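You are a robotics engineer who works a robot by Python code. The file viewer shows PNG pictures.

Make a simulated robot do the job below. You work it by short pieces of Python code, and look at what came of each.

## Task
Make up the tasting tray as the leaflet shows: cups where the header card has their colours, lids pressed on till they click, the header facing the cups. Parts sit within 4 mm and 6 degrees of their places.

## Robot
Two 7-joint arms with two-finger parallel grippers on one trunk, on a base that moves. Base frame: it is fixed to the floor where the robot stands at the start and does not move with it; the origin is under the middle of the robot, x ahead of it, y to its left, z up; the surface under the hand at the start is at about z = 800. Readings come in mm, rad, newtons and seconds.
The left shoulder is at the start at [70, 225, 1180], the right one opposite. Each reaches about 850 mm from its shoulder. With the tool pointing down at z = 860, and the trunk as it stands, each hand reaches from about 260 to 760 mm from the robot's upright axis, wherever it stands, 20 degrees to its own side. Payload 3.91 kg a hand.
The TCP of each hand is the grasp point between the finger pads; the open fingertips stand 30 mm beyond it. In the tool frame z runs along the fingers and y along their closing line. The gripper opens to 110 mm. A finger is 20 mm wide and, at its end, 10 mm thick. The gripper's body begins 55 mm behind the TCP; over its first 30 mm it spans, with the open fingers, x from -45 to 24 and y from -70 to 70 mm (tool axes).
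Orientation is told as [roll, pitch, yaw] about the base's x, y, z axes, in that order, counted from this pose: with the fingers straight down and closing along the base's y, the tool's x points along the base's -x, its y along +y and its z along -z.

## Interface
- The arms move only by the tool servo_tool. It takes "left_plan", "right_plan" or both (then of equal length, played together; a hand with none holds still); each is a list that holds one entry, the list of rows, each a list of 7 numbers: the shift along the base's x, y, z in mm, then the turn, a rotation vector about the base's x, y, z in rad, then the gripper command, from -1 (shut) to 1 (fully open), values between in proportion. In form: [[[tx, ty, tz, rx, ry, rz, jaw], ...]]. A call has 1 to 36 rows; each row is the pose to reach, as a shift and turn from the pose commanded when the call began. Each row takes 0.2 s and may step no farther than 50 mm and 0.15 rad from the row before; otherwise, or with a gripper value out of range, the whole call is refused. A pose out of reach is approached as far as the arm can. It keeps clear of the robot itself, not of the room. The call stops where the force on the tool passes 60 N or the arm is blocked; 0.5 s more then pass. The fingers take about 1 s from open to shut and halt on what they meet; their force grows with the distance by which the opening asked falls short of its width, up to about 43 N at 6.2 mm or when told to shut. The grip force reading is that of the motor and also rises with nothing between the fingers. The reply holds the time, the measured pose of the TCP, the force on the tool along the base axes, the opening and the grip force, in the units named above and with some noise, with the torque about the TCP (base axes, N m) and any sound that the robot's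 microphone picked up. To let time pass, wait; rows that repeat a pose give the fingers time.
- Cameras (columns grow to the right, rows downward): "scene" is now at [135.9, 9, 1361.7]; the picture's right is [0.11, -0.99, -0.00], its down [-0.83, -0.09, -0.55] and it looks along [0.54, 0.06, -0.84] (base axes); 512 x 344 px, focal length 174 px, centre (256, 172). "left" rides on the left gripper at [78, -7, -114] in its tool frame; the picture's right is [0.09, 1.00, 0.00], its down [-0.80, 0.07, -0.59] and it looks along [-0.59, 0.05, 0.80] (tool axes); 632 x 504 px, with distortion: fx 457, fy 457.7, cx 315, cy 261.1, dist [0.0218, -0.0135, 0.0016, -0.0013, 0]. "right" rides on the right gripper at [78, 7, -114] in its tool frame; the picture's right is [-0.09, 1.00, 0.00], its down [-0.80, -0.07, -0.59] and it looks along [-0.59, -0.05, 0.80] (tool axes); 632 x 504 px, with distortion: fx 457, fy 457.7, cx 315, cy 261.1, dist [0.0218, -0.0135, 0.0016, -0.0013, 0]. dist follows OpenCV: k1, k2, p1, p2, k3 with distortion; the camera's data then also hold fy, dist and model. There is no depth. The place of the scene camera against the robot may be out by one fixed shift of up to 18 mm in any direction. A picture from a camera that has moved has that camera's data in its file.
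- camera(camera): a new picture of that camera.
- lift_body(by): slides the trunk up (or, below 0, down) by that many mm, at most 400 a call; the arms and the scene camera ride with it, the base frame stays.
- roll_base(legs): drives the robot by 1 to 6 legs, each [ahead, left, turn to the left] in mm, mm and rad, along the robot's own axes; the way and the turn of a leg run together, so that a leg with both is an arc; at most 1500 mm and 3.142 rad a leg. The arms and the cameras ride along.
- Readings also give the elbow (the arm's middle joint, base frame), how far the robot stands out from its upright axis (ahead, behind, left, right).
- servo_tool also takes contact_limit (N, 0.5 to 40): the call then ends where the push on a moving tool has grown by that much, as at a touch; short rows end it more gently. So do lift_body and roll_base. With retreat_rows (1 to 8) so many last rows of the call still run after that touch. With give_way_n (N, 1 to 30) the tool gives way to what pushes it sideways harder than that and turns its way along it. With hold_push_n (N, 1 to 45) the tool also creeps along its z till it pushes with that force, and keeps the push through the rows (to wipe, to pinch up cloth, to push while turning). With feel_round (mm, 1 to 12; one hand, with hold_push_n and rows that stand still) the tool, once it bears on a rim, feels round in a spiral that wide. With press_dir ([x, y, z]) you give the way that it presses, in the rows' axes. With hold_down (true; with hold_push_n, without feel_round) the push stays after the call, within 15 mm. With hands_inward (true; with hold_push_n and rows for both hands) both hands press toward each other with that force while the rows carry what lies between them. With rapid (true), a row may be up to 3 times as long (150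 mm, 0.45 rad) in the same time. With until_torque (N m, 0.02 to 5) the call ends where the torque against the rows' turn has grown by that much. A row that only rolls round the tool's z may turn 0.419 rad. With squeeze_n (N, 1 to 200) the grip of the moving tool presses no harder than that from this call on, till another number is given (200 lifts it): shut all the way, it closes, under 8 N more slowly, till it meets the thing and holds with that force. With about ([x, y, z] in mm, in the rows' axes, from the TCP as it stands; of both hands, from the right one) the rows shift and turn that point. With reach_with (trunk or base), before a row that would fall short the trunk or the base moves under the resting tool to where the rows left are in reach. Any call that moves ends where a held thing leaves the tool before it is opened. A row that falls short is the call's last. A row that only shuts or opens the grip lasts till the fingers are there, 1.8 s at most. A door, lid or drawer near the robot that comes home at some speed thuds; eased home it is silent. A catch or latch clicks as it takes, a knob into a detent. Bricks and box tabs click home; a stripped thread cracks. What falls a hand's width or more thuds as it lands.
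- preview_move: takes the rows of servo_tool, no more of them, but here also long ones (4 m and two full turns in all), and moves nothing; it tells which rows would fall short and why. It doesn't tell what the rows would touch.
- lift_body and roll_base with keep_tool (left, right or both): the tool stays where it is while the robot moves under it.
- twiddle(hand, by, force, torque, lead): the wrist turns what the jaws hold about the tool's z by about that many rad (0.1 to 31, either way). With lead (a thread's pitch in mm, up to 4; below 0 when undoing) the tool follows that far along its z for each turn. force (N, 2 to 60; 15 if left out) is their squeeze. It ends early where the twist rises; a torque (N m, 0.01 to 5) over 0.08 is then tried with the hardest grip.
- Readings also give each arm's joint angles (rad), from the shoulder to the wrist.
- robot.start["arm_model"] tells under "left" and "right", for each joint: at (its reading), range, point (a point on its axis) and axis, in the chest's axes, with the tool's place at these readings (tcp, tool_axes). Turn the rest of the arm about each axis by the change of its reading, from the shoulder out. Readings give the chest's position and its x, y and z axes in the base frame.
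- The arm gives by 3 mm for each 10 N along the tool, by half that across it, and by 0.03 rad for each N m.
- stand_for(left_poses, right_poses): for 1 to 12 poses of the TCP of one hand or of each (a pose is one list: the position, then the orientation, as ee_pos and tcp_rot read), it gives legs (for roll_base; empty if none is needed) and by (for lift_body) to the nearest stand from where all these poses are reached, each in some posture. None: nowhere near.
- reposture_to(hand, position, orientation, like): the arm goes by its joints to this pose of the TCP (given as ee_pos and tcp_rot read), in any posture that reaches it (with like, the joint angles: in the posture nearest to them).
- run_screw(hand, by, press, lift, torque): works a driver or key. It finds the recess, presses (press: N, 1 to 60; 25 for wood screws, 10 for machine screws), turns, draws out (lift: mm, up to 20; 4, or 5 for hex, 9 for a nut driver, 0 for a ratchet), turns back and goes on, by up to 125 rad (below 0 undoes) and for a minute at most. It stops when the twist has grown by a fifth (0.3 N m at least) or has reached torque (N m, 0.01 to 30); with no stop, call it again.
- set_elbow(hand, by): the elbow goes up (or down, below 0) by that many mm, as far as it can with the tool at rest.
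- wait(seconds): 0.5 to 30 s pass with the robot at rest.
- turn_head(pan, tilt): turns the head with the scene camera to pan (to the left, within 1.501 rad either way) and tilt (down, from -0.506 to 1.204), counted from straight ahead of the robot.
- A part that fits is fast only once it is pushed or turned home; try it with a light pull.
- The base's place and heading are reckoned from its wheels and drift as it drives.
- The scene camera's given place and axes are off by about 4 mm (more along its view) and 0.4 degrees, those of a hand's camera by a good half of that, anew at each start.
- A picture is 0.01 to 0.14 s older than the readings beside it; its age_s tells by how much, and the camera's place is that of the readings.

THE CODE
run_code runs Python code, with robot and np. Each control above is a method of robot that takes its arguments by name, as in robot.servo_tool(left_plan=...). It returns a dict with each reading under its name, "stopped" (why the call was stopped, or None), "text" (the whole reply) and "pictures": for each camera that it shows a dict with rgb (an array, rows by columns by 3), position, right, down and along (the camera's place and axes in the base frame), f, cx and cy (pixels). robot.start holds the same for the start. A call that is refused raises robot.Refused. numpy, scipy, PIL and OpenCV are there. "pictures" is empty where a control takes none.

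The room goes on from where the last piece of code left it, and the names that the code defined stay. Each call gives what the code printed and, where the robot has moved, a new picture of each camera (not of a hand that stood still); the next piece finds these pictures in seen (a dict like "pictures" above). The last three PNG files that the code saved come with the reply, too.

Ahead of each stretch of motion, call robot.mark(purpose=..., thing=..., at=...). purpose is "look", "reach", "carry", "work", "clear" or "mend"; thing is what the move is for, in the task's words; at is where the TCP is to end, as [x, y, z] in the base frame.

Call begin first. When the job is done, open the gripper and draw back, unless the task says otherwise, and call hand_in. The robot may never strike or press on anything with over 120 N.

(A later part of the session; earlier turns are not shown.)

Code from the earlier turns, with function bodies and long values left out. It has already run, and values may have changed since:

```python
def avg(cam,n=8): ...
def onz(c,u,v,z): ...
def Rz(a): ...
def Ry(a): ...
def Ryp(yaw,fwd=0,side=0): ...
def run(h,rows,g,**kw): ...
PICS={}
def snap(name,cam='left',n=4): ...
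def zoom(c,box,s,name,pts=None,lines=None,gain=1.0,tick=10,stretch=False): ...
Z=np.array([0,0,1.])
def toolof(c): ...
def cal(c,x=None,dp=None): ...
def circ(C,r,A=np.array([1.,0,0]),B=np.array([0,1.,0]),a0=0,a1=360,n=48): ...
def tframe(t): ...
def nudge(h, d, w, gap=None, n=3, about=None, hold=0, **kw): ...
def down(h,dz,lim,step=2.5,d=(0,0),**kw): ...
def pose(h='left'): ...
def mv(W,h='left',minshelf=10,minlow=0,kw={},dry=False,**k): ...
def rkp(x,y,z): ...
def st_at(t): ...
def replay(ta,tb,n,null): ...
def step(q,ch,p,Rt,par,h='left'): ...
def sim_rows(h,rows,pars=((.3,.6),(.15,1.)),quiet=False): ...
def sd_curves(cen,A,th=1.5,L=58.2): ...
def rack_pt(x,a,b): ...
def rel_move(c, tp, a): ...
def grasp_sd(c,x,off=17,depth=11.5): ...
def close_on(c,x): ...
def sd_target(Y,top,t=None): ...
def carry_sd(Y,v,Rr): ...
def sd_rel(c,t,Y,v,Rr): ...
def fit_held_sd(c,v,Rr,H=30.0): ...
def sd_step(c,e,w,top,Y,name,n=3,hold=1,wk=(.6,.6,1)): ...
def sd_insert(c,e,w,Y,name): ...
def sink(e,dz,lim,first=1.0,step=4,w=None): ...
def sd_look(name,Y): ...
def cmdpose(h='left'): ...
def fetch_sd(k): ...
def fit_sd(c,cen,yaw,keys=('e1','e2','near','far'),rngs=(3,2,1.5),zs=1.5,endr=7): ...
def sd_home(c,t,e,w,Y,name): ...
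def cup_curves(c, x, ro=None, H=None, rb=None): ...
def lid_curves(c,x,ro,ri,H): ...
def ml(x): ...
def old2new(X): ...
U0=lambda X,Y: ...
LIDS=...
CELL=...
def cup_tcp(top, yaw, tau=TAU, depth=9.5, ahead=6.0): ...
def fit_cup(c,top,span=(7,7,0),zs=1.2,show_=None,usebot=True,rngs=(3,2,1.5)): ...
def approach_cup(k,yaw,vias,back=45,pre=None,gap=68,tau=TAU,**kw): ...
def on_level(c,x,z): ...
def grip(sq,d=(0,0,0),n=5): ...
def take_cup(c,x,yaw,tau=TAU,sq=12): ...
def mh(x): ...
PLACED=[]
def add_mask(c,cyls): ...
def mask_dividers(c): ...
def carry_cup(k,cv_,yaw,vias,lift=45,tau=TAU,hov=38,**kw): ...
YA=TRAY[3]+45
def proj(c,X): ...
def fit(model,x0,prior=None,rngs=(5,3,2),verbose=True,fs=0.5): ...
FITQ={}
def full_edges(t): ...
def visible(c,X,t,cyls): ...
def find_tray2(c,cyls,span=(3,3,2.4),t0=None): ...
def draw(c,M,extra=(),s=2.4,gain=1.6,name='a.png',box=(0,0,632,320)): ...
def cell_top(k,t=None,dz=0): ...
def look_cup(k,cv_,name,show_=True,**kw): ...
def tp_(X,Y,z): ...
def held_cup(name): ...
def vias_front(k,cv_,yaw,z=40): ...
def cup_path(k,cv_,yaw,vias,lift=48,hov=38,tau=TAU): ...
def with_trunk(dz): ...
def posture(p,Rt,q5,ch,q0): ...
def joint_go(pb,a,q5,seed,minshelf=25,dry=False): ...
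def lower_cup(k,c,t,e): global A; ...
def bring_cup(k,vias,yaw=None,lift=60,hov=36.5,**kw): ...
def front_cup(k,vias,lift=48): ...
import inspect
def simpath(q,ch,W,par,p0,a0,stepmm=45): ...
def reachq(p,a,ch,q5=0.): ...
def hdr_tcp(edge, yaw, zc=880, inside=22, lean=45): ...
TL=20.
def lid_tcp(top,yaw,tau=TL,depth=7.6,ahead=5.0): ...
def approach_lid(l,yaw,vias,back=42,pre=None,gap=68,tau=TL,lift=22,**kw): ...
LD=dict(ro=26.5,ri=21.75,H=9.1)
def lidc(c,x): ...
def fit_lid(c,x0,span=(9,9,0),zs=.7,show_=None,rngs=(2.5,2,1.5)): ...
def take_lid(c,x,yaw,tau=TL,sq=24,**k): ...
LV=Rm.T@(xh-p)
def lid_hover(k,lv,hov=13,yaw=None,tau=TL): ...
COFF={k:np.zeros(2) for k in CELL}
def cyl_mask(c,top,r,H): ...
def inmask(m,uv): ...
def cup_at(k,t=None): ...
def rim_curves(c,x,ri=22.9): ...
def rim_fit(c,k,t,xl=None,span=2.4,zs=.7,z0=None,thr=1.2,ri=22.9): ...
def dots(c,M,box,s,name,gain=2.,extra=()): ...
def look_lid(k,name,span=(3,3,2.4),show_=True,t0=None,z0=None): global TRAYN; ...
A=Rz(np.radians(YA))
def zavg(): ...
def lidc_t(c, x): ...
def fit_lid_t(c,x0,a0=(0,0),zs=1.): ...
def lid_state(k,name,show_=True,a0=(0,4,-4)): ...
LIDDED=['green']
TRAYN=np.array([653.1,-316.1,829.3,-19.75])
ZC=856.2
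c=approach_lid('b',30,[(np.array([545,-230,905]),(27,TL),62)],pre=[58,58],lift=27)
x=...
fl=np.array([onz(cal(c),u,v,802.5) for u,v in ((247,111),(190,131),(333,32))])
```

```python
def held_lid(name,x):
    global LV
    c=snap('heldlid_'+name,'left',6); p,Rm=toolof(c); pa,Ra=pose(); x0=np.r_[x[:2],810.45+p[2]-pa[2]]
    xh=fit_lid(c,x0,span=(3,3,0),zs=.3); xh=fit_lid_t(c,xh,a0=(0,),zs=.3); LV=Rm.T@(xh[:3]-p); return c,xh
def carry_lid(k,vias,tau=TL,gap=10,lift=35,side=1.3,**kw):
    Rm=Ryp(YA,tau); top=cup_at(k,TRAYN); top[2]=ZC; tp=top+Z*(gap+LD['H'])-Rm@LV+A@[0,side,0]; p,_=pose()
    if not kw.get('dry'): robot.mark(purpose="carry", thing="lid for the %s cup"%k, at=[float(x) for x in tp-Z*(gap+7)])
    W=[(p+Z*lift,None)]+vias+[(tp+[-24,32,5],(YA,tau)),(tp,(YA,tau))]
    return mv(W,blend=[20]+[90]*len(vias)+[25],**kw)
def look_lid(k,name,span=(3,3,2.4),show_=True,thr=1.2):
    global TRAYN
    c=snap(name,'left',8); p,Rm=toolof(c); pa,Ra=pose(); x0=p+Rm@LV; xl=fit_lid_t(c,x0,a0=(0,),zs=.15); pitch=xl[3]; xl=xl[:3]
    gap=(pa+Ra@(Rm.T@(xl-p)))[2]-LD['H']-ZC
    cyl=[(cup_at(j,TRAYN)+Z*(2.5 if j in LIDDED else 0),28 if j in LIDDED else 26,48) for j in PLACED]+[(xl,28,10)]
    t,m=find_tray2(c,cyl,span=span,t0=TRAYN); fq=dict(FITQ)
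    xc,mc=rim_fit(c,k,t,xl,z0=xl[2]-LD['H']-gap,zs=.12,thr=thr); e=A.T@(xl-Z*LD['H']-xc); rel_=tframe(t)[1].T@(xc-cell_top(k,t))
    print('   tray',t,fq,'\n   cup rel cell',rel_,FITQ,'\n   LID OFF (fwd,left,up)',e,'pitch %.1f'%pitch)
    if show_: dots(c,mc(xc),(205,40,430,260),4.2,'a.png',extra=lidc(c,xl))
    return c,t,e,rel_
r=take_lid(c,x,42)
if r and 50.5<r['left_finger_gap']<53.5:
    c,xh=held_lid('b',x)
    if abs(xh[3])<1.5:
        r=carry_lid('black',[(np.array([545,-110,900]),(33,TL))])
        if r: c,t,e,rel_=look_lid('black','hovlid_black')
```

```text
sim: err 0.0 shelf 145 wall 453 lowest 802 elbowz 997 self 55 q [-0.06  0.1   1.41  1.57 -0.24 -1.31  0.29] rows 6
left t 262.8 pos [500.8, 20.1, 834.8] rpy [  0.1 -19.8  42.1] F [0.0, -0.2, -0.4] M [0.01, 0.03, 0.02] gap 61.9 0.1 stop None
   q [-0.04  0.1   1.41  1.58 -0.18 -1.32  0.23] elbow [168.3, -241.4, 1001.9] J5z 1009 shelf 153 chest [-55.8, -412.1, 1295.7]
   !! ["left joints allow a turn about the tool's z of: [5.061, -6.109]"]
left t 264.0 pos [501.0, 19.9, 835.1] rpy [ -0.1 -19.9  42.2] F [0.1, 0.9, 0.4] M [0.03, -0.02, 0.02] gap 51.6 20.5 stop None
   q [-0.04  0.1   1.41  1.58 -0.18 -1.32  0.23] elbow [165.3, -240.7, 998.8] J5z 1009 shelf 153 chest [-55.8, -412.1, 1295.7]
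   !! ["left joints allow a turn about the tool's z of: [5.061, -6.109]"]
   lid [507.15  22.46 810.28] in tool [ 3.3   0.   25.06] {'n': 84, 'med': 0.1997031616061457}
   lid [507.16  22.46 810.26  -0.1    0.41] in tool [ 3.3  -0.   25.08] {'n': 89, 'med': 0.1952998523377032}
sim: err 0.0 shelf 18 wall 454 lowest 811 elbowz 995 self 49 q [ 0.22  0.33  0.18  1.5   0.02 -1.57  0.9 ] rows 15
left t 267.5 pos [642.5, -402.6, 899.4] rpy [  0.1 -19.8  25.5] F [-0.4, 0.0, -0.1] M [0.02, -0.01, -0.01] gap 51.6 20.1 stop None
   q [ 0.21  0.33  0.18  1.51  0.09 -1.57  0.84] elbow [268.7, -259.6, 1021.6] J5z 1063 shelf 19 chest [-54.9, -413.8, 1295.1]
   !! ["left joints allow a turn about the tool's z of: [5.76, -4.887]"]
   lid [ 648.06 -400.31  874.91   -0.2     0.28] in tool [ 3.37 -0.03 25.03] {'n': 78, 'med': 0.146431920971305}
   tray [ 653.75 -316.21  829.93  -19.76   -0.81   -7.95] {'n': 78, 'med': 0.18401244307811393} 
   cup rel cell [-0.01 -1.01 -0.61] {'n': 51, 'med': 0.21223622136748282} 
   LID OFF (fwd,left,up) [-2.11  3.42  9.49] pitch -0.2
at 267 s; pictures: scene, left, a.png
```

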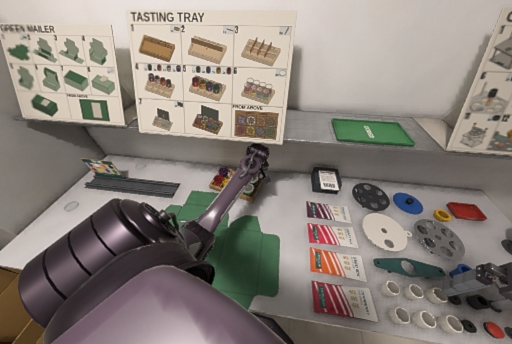

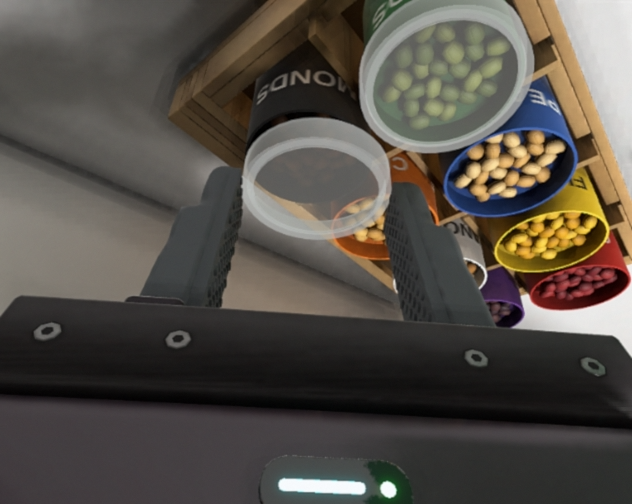

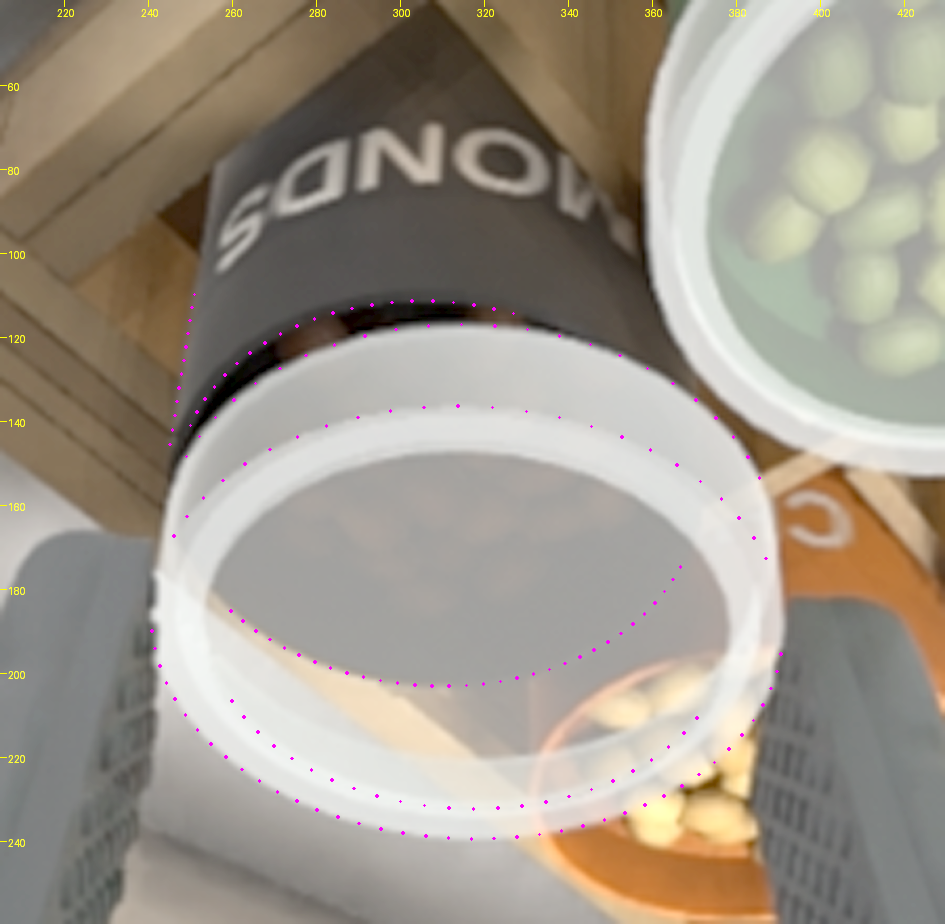

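```python
def take_lid(c,x,yaw,tau=TL,sq=24,dz=0,**k):
    g0=lid_tcp([x[0],x[1],810.4],yaw,tau,**k); g,a=rel_move(c,g0,(yaw,tau)); g[2]=g0[2]-.6+dz
    r=mv([(g-Ryp(*a)[:,2]*20,a),(g,a,62)],v=12,blend=10,minlow=795,kw=dict(contact_limit=4))
    if r: return grip(sq,d=(0,0,1.0 if r['stopped'] else 0),n=2)
def press_lid(k,e,aim=(.3,0),lim=8):
    robot.mark(purpose="work", thing="lid on the %s cup"%k, at=[float(v) for v in pose()[0]+A@[-e[0],-e[1],-e[2]-7]])
    d=A@[aim[0]-e[0],aim[1]-e[1],0]; tot=e[2]+7+4.5
    zs=np.r_[.6,1.6,np.linspace(1.6,tot,int(np.ceil((tot-1.6)/3))+1)[1:]]
    rows=[[*map(float,d*(.7 if i==0 else 1)-Z*z),0,0,0,-1.] for i,z in enumerate(zs)]
    r=run('left',rows,0,contact_limit=lim); sn='snap' in r['text']; print('   SNAP' if sn else '   no snap')
    c,t,e2,xl=lid_state(k,'in_'+k); return sn,c,t,e2,xl
COFF['black']=rel_[:2].copy()
sn,c,t,e2,xl=press_lid('black',e)
```

```text
left t 269.7 pos [646.3, -404.3, 882.7] rpy [  0.2 -20.1  25.4] F [-0.5, 0.8, 8.5] M [0.09, -0.02, 0.09] gap 51.6 20.1 stop None
   q [ 0.22  0.33  0.16  1.45  0.1  -1.52  0.85] elbow [269.7, -265.0, 1024.1] J5z 1049 shelf 38 chest [-55.5, -412.3, 1295.3]
   !! ["left joints allow a turn about the tool's z of: [5.76, -4.887]", 'heard: snap']
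   SNAP
   lid [ 652.23 -401.75  856.33   -0.17   -0.09] in tool [ 3.25 -0.04 25.46] {'n': 96, 'med': 0.3472873242187896}
   tray [ 654.4  -315.52  828.67  -20.05   -0.19   -2.63] {'n': 59, 'med': 0.20801378422688063} 
   lid top - cup top [ 0.56 -0.2   0.66] pitch -0.2
at 270 s; pictures: scene, left, a.png
```

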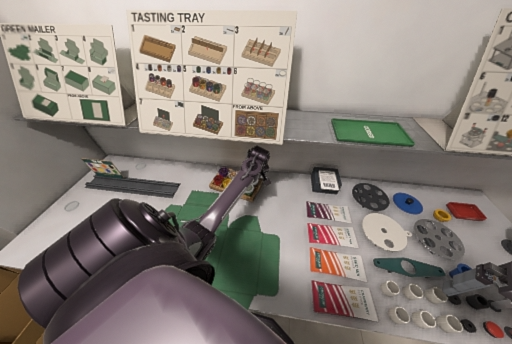

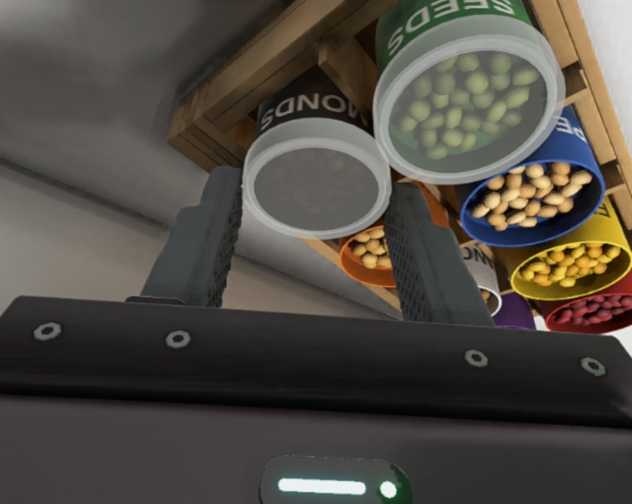

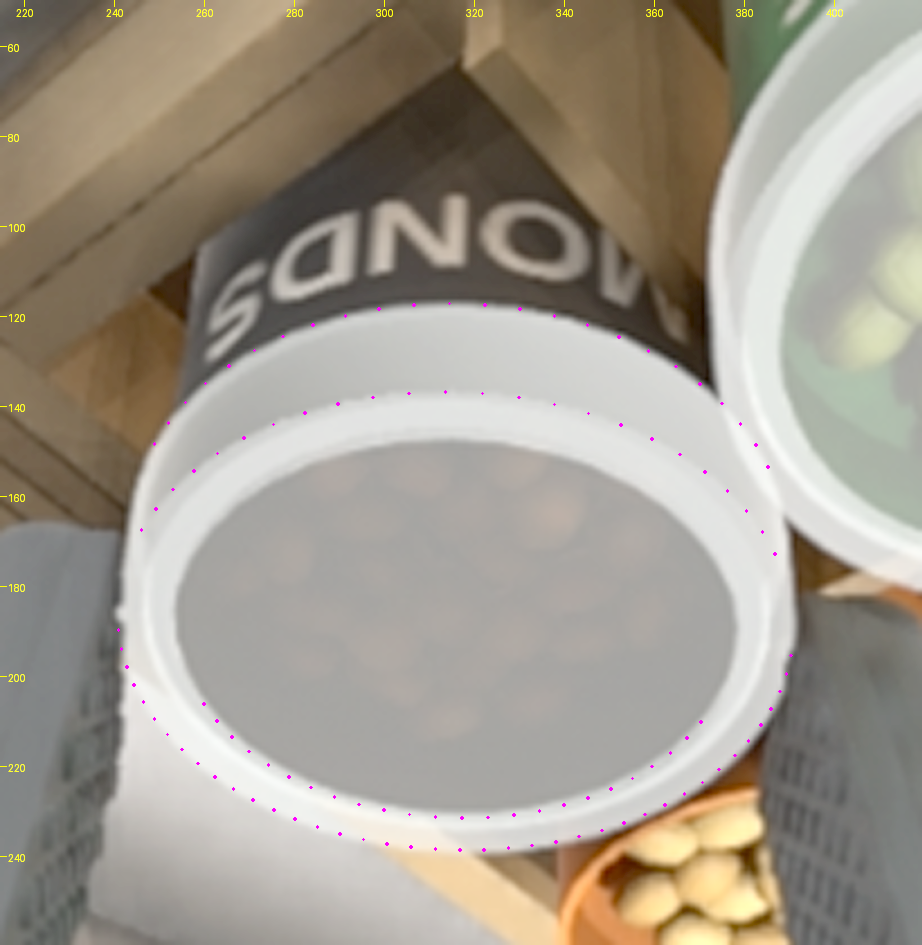

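```python
def upd_cups(c,t,xl,ks):
    for k in ks:
        xk,_=rim_fit(c,k,t,xl[:3],zs=.5); r_=tframe(t)[1].T@(xk-cell_top(k,t)); print('   ',k,r_,FITQ)
        if FITQ['n']>40: COFF[k]=np.clip(r_[:2],-1.7,1.7)
def lid_done(k,t,xl):
    global TRAYN
    LIDDED.append(k); COFF[k]=np.clip((tframe(t)[1].T@(xl[:3]-cell_top(k,t)))[:2],-1.6,1.6); TRAYN=.75*TRAYN+.25*np.array(t[:4]); print(k,COFF[k],TRAYN)
    robot.mark(purpose="clear", thing="lid on the %s cup"%k, at=[float(v) for v in pose()[0]+Z*22])
upd_cups(c,t,xl,['blue','yellow']); lid_done('black',t,xl)
c=approach_lid('d',40,[(np.array([520,-190,905]),(30,TL),62)],pre=[58,58],lift=23)
if c is not None: x=fit_lid(c,LIDS['d'],span=(12,12,0),show_=3.5)
```

```text
blue [-1.98 -1.93  0.69] {'n': 95, 'med': 0.1818674330554568}
    yellow [-0.96 -2.11  1.07] {'n': 87, 'med': 0.10791774616806961}
black [ 0.53 -0.75] [ 653.43 -315.95  829.14  -19.83]
sim: err 0.0 shelf 16 wall 416 lowest 844 elbowz 998 self -22 q [ 0.22  0.01  2.03  1.87 -0.22 -1.49 -0.44] rows 20
left t 276.2 pos [339.9, 75.3, 872.6] rpy [ -0.3 -19.8  40. ] F [0.4, 0.7, -0.7] M [0.05, 0.01, 0.01] gap 68.9 0.1 stop None
   q [ 0.19  0.04  2.12  1.82 -0.69 -1.49 -0.05] elbow [194.3, -290.7, 1001.5] J5z 1033 shelf 282 chest [-55.7, -411.8, 1295.9]
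   !! ["left joints allow a turn about the tool's z of: [4.538, -5.934]"]
   lid [353.56  89.9  811.46] in tool [ 2.51  3.22 64.87] {'n': 95, 'med': 0.2056886784388119}
at 276 s; pictures: scene, left, a.png
```

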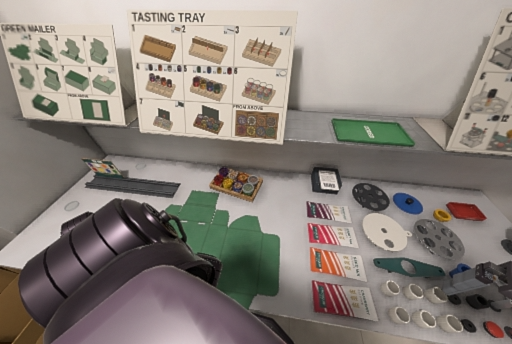

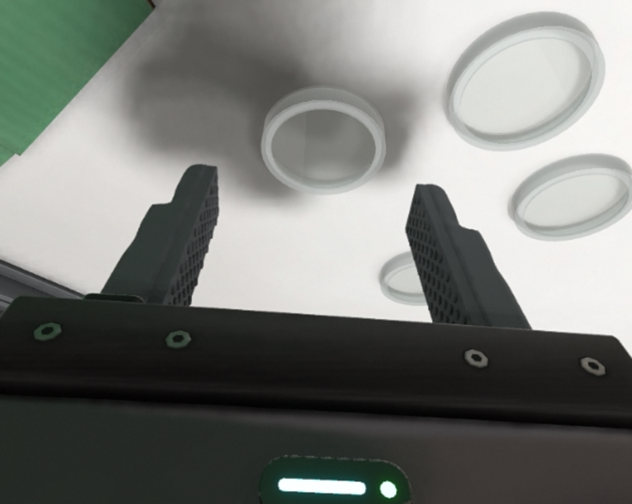

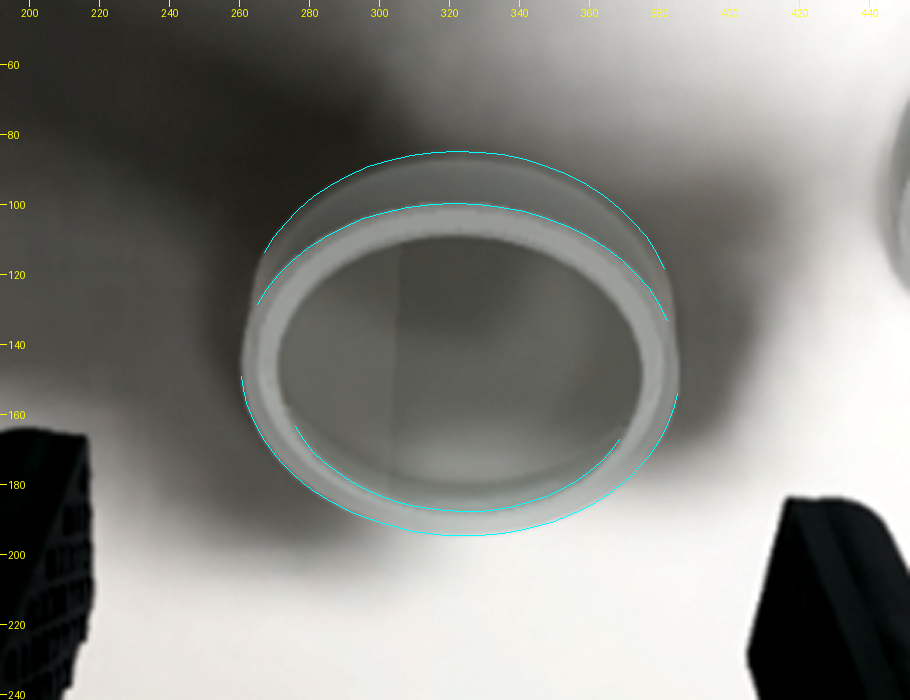

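```python
cd=c; xd=x
for l in 'fec':
    xx=fit_lid(c,LIDS[l],span=(12,12,0),zs=.1); LIDS[l]=np.r_[xx[:2],810.3]
zoom(c,(370,0,632,320),3.3,'a.png',tick=20,stretch=[8,99.8],lines=[proj(cal(c),X) for l in 'c' for X in lidc(c,LIDS[l])])
for nm in ('hovlid_black','in_black'):
    cc_=PICS[nm]; p,Rm=toolof(cc_); xl_=p+Rm@LV
    xg=fit_lid(cc_,cup_at('green',TRAYN)+Z*2,span=(3,3,0),zs=3)
    xb,_=rim_fit(cc_,'blue',TRAYN,xl_,z0=xg[2]-2,zs=.1); print(nm,tframe(TRAYN)[1].T@(xb-xg),FITQ)
    xb,_=rim_fit(cc_,'blue',TRAYN,xl_,z0=xg[2]-2,zs=3); print(nm,tframe(TRAYN)[1].T@(xb-xg),FITQ)
```

```text
lid [280.85 121.36 810.98] in tool [36.24 73.87 52.66] {'n': 109, 'med': 0.1264287635329878}
   lid [291.21 198.34 810.41] in tool [-17.41 126.5   72.27] {'n': 101, 'med': 0.20907149090848381}
   lid [385.38 211.43 810.3 ] in tool [-93.29  76.45 100.18] {'n': 43, 'med': 0.2002186051209425}
   lid [ 600.78 -381.78  857.38] in tool [41.95 37.04 29.89] {'n': 96, 'med': 0.26411032753926644}
hovlid_black [-1.66 51.39 -1.89] {'n': 76, 'med': 0.324348004434849}
hovlid_black [-1.78 50.42 -1.06] {'n': 75, 'med': 0.20512729144439595}
   lid [ 601.32 -380.95  856.4 ] in tool [38.1  40.53 12.65] {'n': 96, 'med': 0.16991964273110377}
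in_black [-1.31 51.29 -1.91] {'n': 62, 'med': 0.46715471601697506}
in_black [-1.39 50.3  -1.03] {'n': 72, 'med': 0.22357854735528876}
at 276 s; pictures: a.png
```

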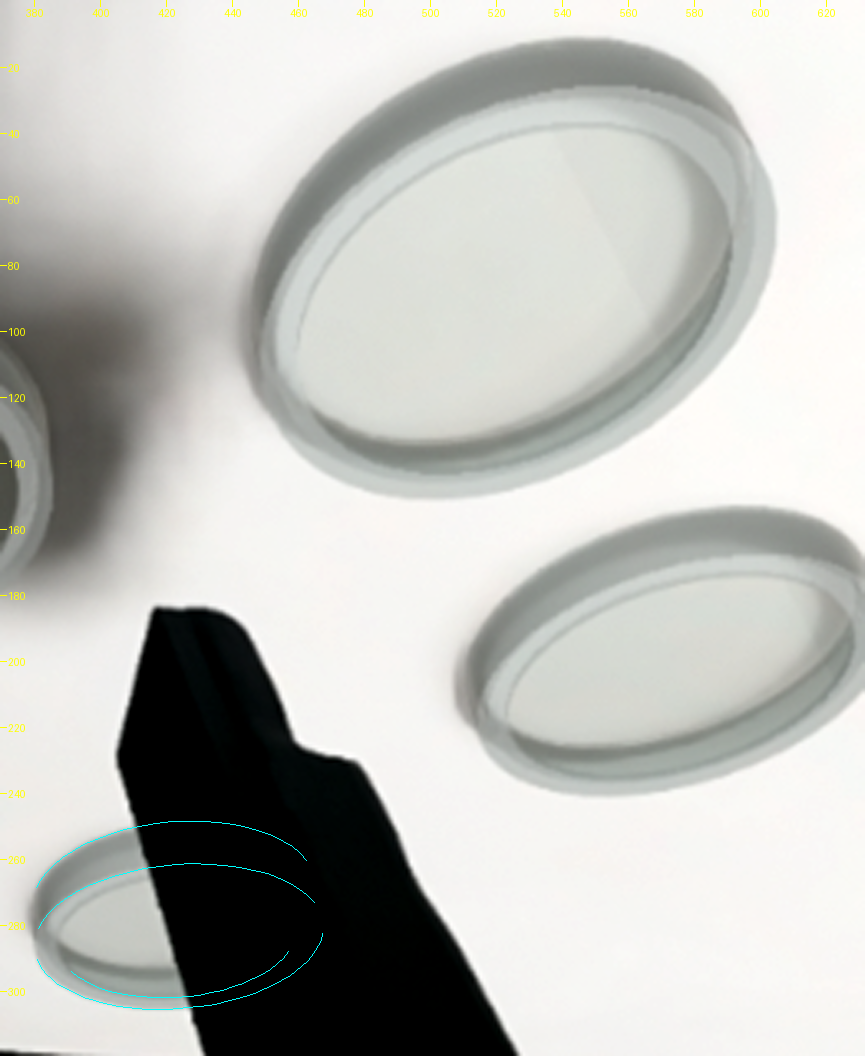

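```python
c=cd; x=xd
r=take_lid(c,x,42)
if r and 50.5<r['left_finger_gap']<53.5:
    c,xh=held_lid('d',x)
    if abs(xh[3])<1.5:
        COFF['blue']=np.array([-1.5,-1.])
        r=carry_lid('blue',[(np.array([470,-60,895]),(34,TL))],side=1.0,gap=11)
        if r: c,t,e,rel_=look_lid('blue','hovlid_blue')
```

```text
sim: err 0.0 shelf 252 wall 406 lowest 801 elbowz 995 self 40 q [ 0.08  0.    2.    1.69 -0.51 -1.34 -0.04] rows 7
left t 279.0 pos [348.8, 85.4, 832.7] rpy [  0.  -20.1  41.9] F [0.9, -0.3, 0.1] M [0.0, -0.02, 0.01] gap 67.0 0.1 stop None
   q [ 0.06  0.    1.99  1.69 -0.58 -1.33  0.03] elbow [161.7, -277.2, 994.9] J5z 1004 shelf 305 chest [-55.8, -411.7, 1295.9]
   !! ["left joints allow a turn about the tool's z of: [4.538, -5.934]"]
left t 280.1 pos [348.6, 85.4, 832.3] rpy [  0.2 -19.9  41.9] F [0.2, 0.9, -0.1] M [0.01, -0.03, 0.02] gap 51.9 25.7 stop None
   q [ 0.06 -0.    1.99  1.69 -0.57 -1.33  0.03] elbow [158.6, -277.5, 997.1] J5z 1003 shelf 304 chest [-55.9, -411.7, 1295.9]
   !! ["left joints allow a turn about the tool's z of: [4.538, -5.934]"]
   lid [354.27  88.4  810.05] in tool [ 1.7   0.1  22.57] {'n': 91, 'med': 0.2122836525125416}
   lid [354.16  88.29 810.18  -0.3    0.32] in tool [ 1.8   0.09 22.39] {'n': 93, 'med': 0.18924510815362178}
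sim: err 0.0 shelf 27 wall 407 lowest 808 elbowz 996 self 10 q [ 0.03  0.27  0.43  1.68 -0.24 -1.56  0.97] rows 16
left t 283.8 pos [611.0, -332.8, 896.9] rpy [  0.1 -20.1  25.3] F [-0.3, 0.9, -0.1] M [0.0, -0.04, -0.01] gap 51.6 24.9 stop None
   q [ 0.02  0.27  0.41  1.69 -0.14 -1.57  0.89] elbow [217.7, -236.4, 1007.4] J5z 1061 shelf 27 chest [-53.8, -413.8, 1295.7]
   !! ["left joints allow a turn about the tool's z of: [5.061, -3.491]"]
   lid [ 617.33 -328.8   874.86   -0.39    0.53] in tool [ 1.85  0.1  22.34] {'n': 85, 'med': 0.21068712176588936}
   tray [ 653.8  -314.87  829.68  -19.72    2.08   -0.15] {'n': 59, 'med': 0.3003599671518539} 
   cup rel cell [-2.3  -1.03  0.32] {'n': 65, 'med': 0.24929204130619662} 
   LID OFF (fwd,left,up) [1.61 2.09 8.76] pitch -0.4
at 284 s; pictures: scene, left, a.png
```

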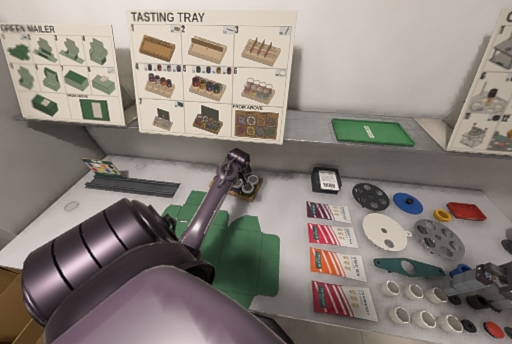

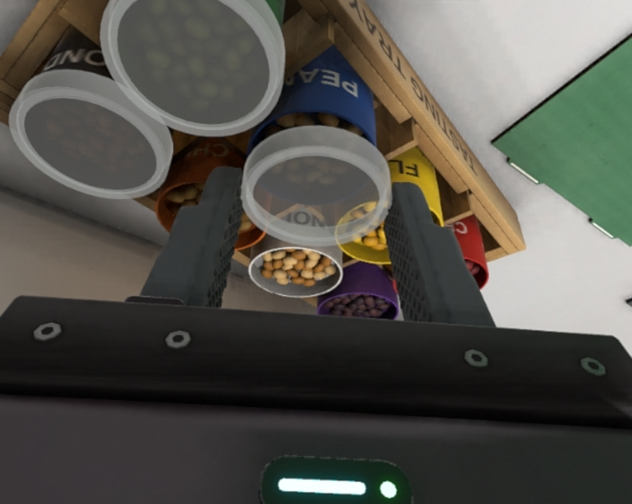

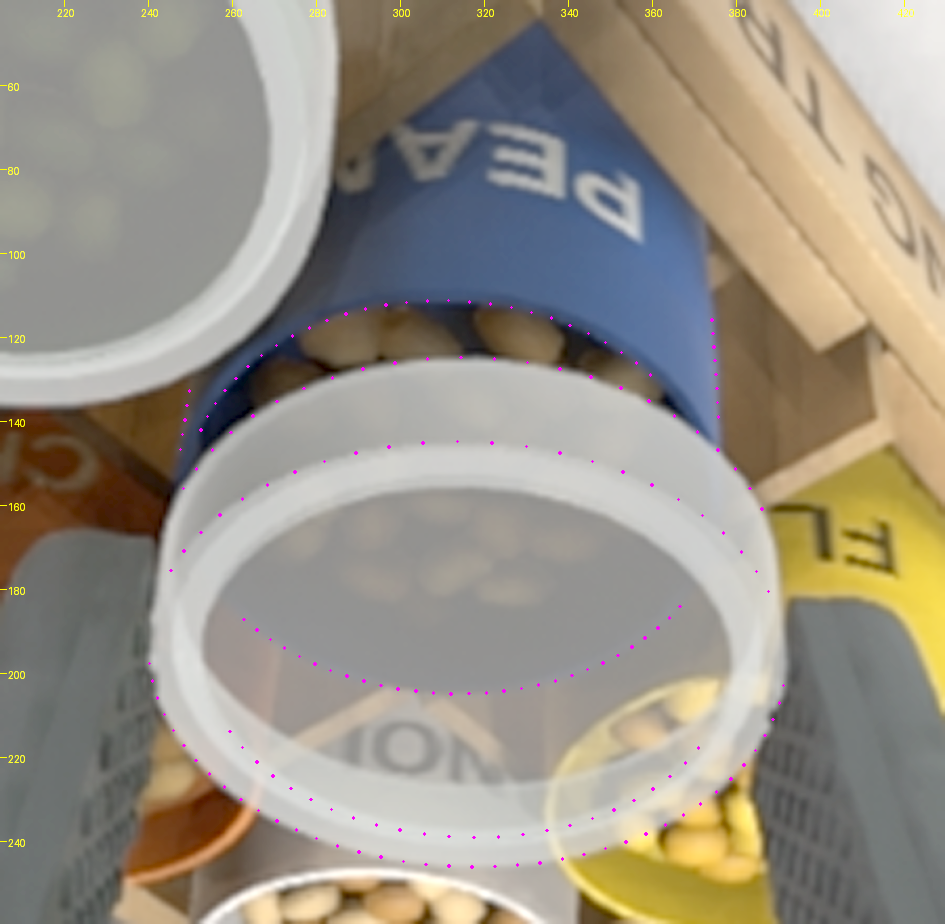

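```python
def spacing(c,k,t,rel_,seat=1.7):
    xc=cell_top(k,t)+tframe(t)[1]@rel_; out={}
    for j in LIDDED:
        if np.hypot(*(np.array(CELL[j])-CELL[k]))<60:
            x0=cup_at(j,t); x0[2]=xc[2]+seat; xg=fit_lid(c,x0,span=(3,3,0),zs=.1); out[j]=tframe(t)[1].T@(xc-xg); print('   from',j,out[j],'%.1f'%np.hypot(*out[j][:2]))
    return out
sp=spacing(c,'blue',t,rel_)
zoom(c,(220,80,320,170),10,'a.png',tick=10,gain=2.0)
```

```text
lid [ 600.91 -381.08  857.94] in tool [ 42.62 -40.13  25.35] {'n': 75, 'med': 0.3335912244974966}
   from green [-1.85 52.14 -0.94] 52.2
at 284 s; pictures: a.png
```

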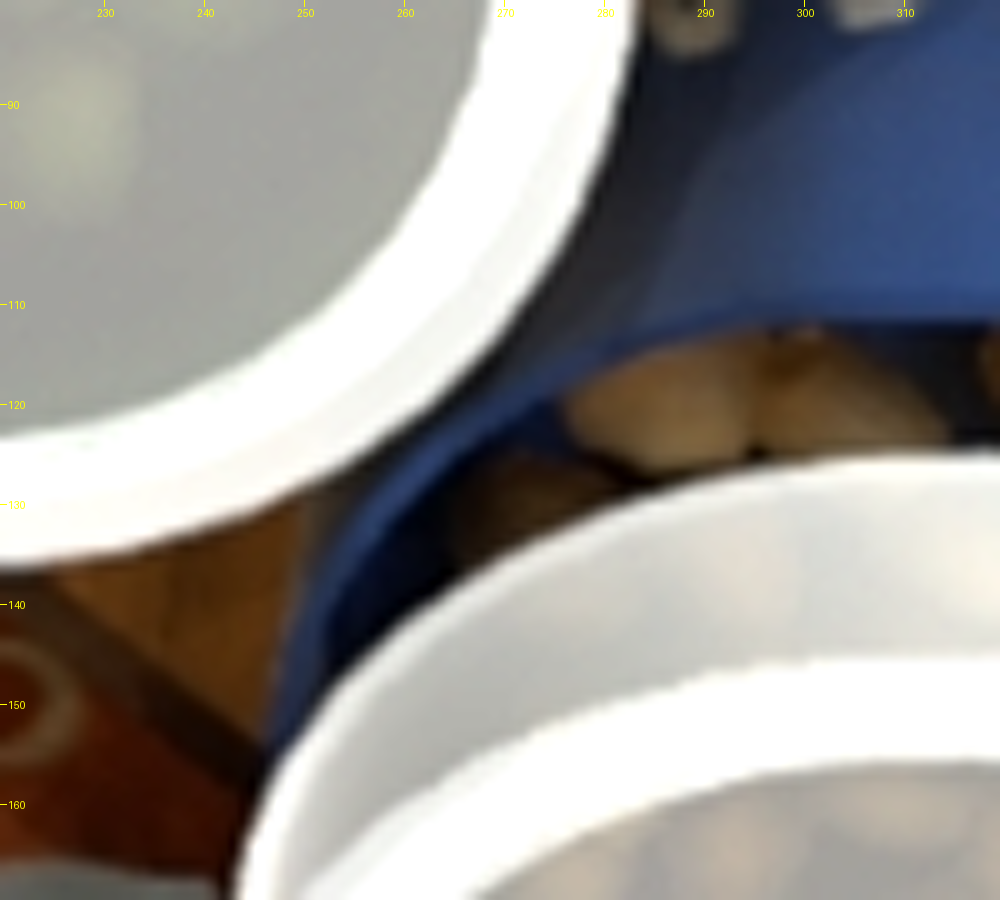

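```python
COFF['blue']=rel_[:2].copy()
sn,c,t,e2,xl=press_lid('blue',e,aim=(.9,.45))
```

```text
left t 286.3 pos [611.8, -335.9, 884.4] rpy [  0.  -20.2  25.3] F [-0.4, -0.7, 1.4] M [-0.04, 0.04, -0.01] gap 51.6 24.5 stop stopped in row 9 (left hand): the force on the tool changed by as much as was asked; the commanded pose now lies on the row's line, as far along as the tool got
   q [ 0.02  0.28  0.39  1.67 -0.13 -1.53  0.9 ] elbow [218.4, -235.7, 1009.3] J5z 1051 shelf 39 chest [-53.8, -414.0, 1295.6]
   !! ["left joints allow a turn about the tool's z of: [5.76, -4.189]", "stopped in row 9 (left hand): the force on the tool changed by as much as was asked; the commanded pose now lies on the row's line, as far along as the tool got"]
   no snap
   lid [ 618.16 -332.61  862.88   -1.84   -0.2 ] in tool [ 2.    0.22 22.13] {'n': 32, 'med': 0.580001561855565}
   tray [ 653.81 -315.92  829.54  -19.71   -0.12    0.12] {'n': 49, 'med': 0.2834968439260523} 
   lid top - cup top [ 1.17 -0.75  6.34] pitch -1.8
at 286 s; pictures: scene, left, a.png
```

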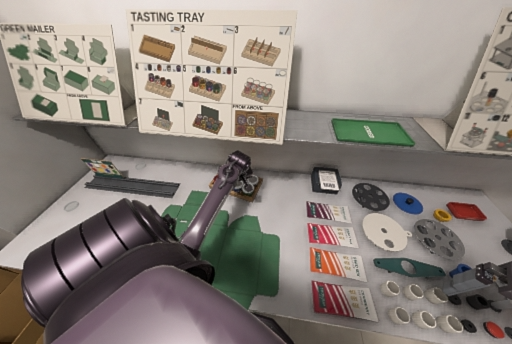

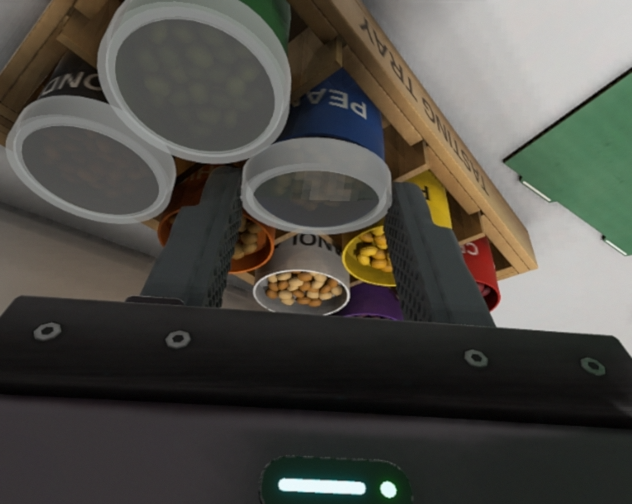

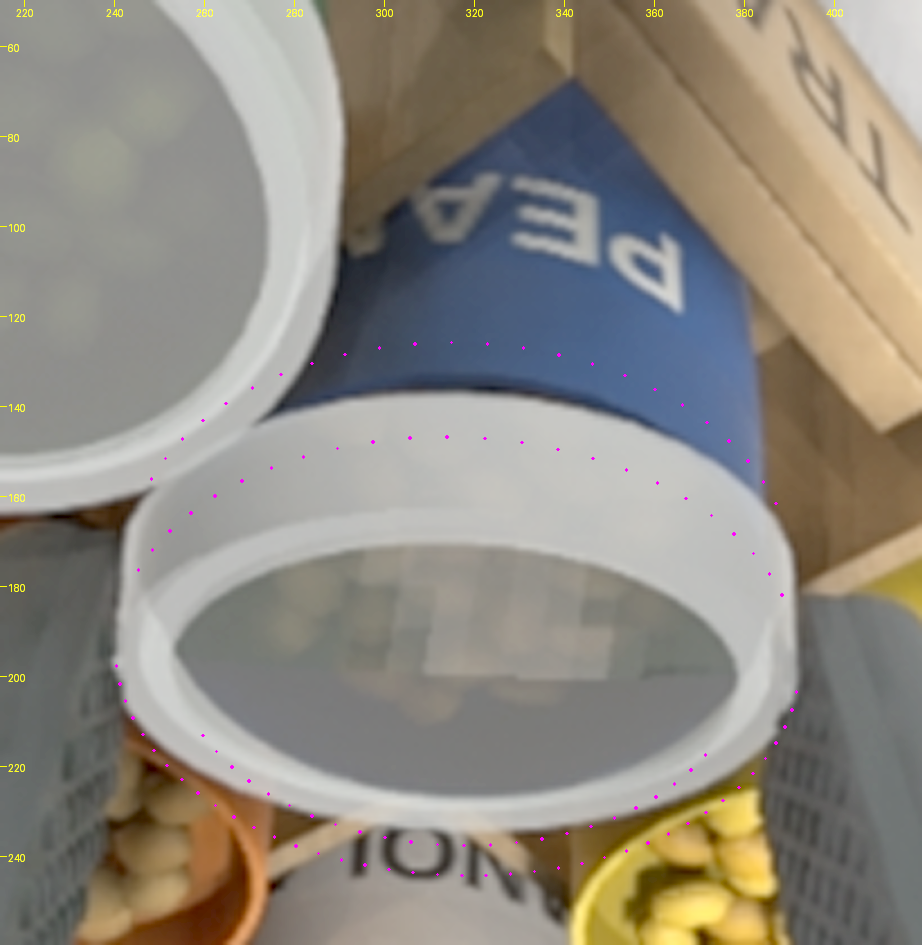

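```python
p,Rm=toolof(c); xl=fit_lid_t(c,p+Rm@LV,a0=(-10,-13,-16,-19),zs=.5)
xg=fit_lid(c,cup_at('green',t)+Z*1.3,span=(3,3,0),zs=1); A_=tframe(t)[1]
print('green rel cell',A_.T@(xg-cell_top('green',t)),'lid rel blue cell',A_.T@(xl[:3]-cell_top('blue',t)),'lid-green',A_.T@(xl[:3]-xg))
Rt=A@Ry(-np.radians(xl[3]))@A.T; bot=xl[:3]+(circ([0,0,-9.1],26.5,n=180))@Rt.T; dd=np.hypot(*(bot-xg)[:,:2].T); i=dd.argmin(); print('nearest bottom edge to green centre',dd[i],'height over green top',bot[i,2]-xg[2])
print('bottom centre rel blue',A.T@(xl[:3]+Rt@[0,0,-9.1]-cup_at('blue',t)))
dots(c,[],(215,50,420,260),4.5,'a.png',extra=lidc_t(c,xl)+[circ(cup_at('blue',t),24)])
```

```text
lid [ 619.22 -332.22  862.7   -12.89   -1.29] in tool [ 1.    0.12 22.68] {'n': 63, 'med': 0.11307845349509686}
   lid [ 601.67 -382.28  857.88] in tool [ 37.58 -37.71  14.42] {'n': 77, 'med': 0.24194101651782826}
green rel cell [0.29 0.94 1.35] lid rel blue cell [-0.07 -0.01  6.17] lid-green [-0.35 53.05  4.82]
nearest bottom edge to green centre 25.462918289329536 height over green top 0.04013466407911892
bottom centre rel blue [ 0.27 -0.85 -2.7 ]
at 286 s; pictures: a.png
```

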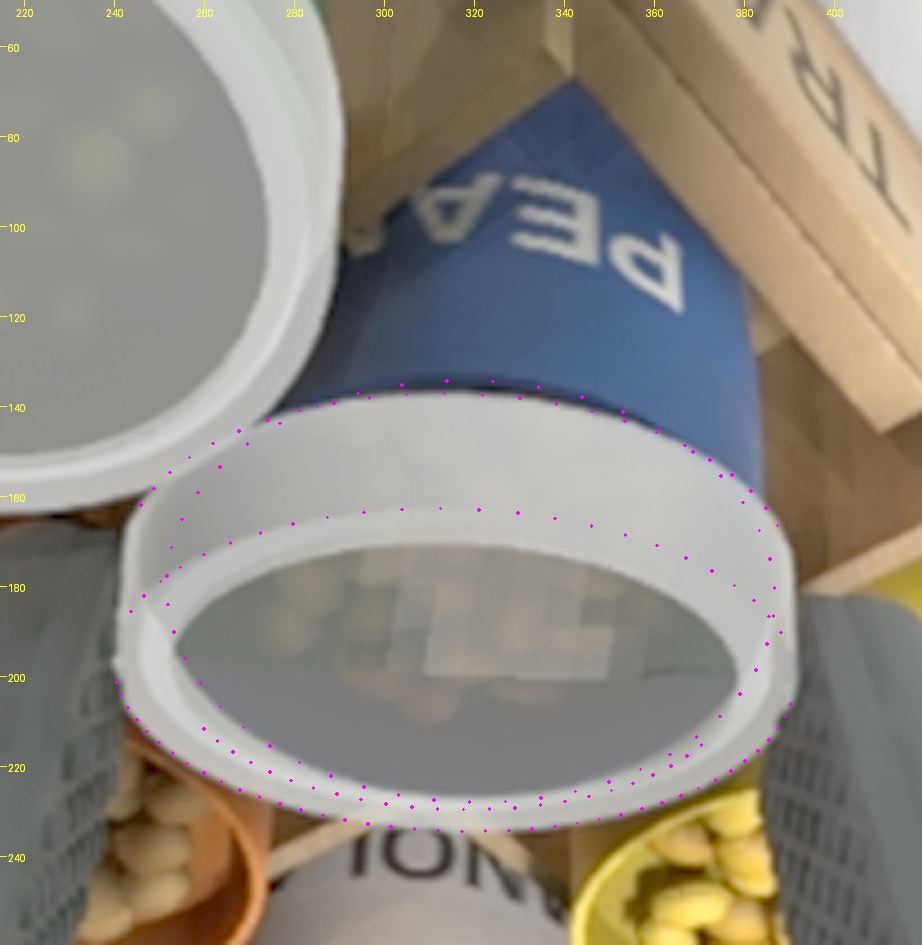

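```python
robot.mark(purpose="mend", thing="lid on the blue cup", at=[float(v) for v in pose()[0]+A@[1,2,-5]])
def lid_rep(k,nb,name,a0):
    c=snap(name,'left',6); p,Rm=toolof(c); xl=fit_lid_t(c,p+Rm@LV,a0=a0,zs=.5)
    cyl=[(cup_at(j,TRAYN)+Z*(2.5 if j in LIDDED else 0),28 if j in LIDDED else 26,48) for j in PLACED]+[(xl[:3],28,12)]
    t,m=find_tray2(c,cyl,t0=TRAYN); A_=tframe(t)[1]; Rt=A@Ry(-np.radians(xl[3]))@A.T; bot=xl[:3]+(circ([0,0,-9.1],26.5,n=180))@Rt.T
    print('   tray',t,'lid top rel cell',A_.T@(xl[:3]-cell_top(k,t)),'bottom',A_.T@(xl[:3]+Rt@[0,0,-9.1]-cell_top(k,t)))
    for j in nb:
        xg=fit_lid(c,cup_at(j,t)+Z*1.3,span=(3,3,0),zs=1); dd=np.hypot(*(bot-xg)[:,:2].T); i=dd.argmin(); print('   ',j,'rel cell',A_.T@(xg-cell_top(j,t)),'edge gap %.1f height %.1f'%(dd[i]-26.5,bot[i,2]-xg[2]))
    dots(c,[],(215,50,420,260),4.5,'a.png',extra=lidc_t(c,xl)); return c,t,xl
COFF['green']=np.array([.2,.8])
nudge('left',A@[.9,2.8,0],[0,0,0],n=3,hold=1)
c,t,xl=lid_rep('blue',['green'],'mend_blue',(-7,-10,-13,-16))
```

```text
left t 287.2 pos [612.1, -332.1, 884.1] rpy [ -0.1 -20.3  25.4] F [0.9, -1.1, 1.9] M [0.02, -0.12, 0.0] gap 51.6 24.1 stop None
   q [ 0.01  0.27  0.4   1.67 -0.13 -1.52  0.9 ] elbow [217.6, -233.5, 1008.8] J5z 1051 shelf 39 chest [-53.6, -414.1, 1295.7]
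   !! ["left joints allow a turn about the tool's z of: [5.76, -4.189]"]
   lid [ 618.67 -329.83  861.79  -12.71   -1.39] in tool [ 1.    0.02 22.75] {'n': 66, 'med': 0.11530647138992087}
   tray [ 653.73 -316.    829.03  -19.75   -0.54    0.  ] lid top rel cell [-1.32  2.14  5.76] bottom [-2.74  0.72 -3.12]
   lid [ 601.27 -382.6   857.15] in tool [ 38.47 -40.28  13.8 ] {'n': 80, 'med': 0.2174782337375291}
    green rel cell [0.13 0.6  1.12] edge gap 1.5 height -0.3
at 287 s; pictures: scene, a.png
```

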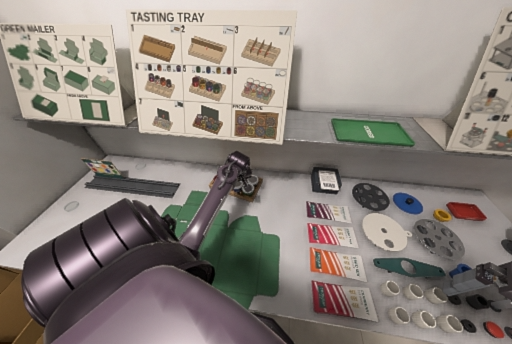

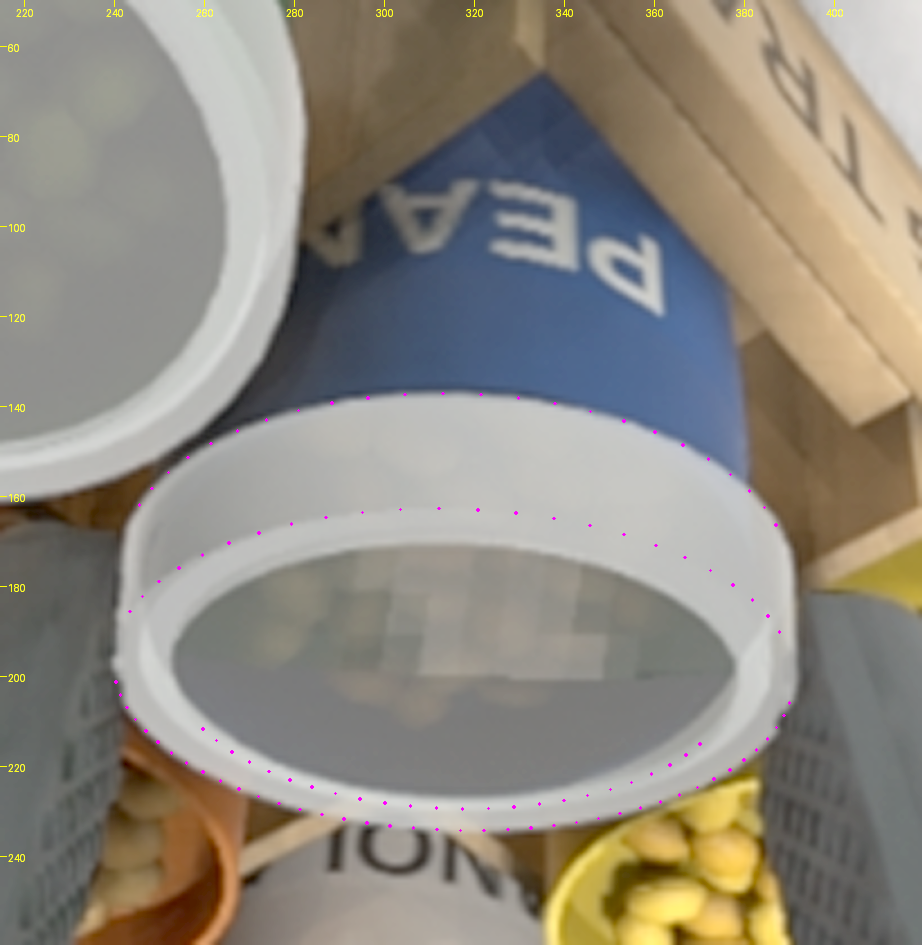

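```python
robot.mark(purpose="work", thing="lid on the blue cup", at=[612,-332,879])
r=down('left',8.5,11,step=1.5); print('snap' in r['text'])
c,t,xl=lid_rep('blue',['green'],'in2_blue',(0,-4,-8,-12))
```

```text
left t 288.7 pos [611.1, -334.1, 878.8] rpy [ -0.3 -20.6  25.3] F [1.4, -3.2, 8.4] M [-0.04, -0.16, -0.05] gap 51.6 25.4 stop None
   q [ 0.    0.28  0.39  1.66 -0.12 -1.5   0.9 ] elbow [210.4, -231.6, 1006.7] J5z 1046 shelf 45 chest [-55.3, -413.9, 1295.0]
   !! ["left joints allow a turn about the tool's z of: [5.76, -4.014]", 'heard: snap']
True
   lid [ 617.39 -332.68  857.13   -1.98   -0.8 ] in tool [ 1.55  0.05 22.4 ] {'n': 85, 'med': 0.33361430385963126}
   tray [ 653.45 -317.48  828.95  -19.67    0.02    0.15] lid top rel cell [-1.85  0.55  1.18] bottom [-2.07  0.33 -7.92]
   lid [ 601.15 -384.02  856.91] in tool [ 35.88 -39.52   9.94] {'n': 79, 'med': 0.12345661761449445}
    green rel cell [0.15 0.74 0.96] edge gap 0.6 height -8.3
at 289 s; pictures: scene, left, a.png
```

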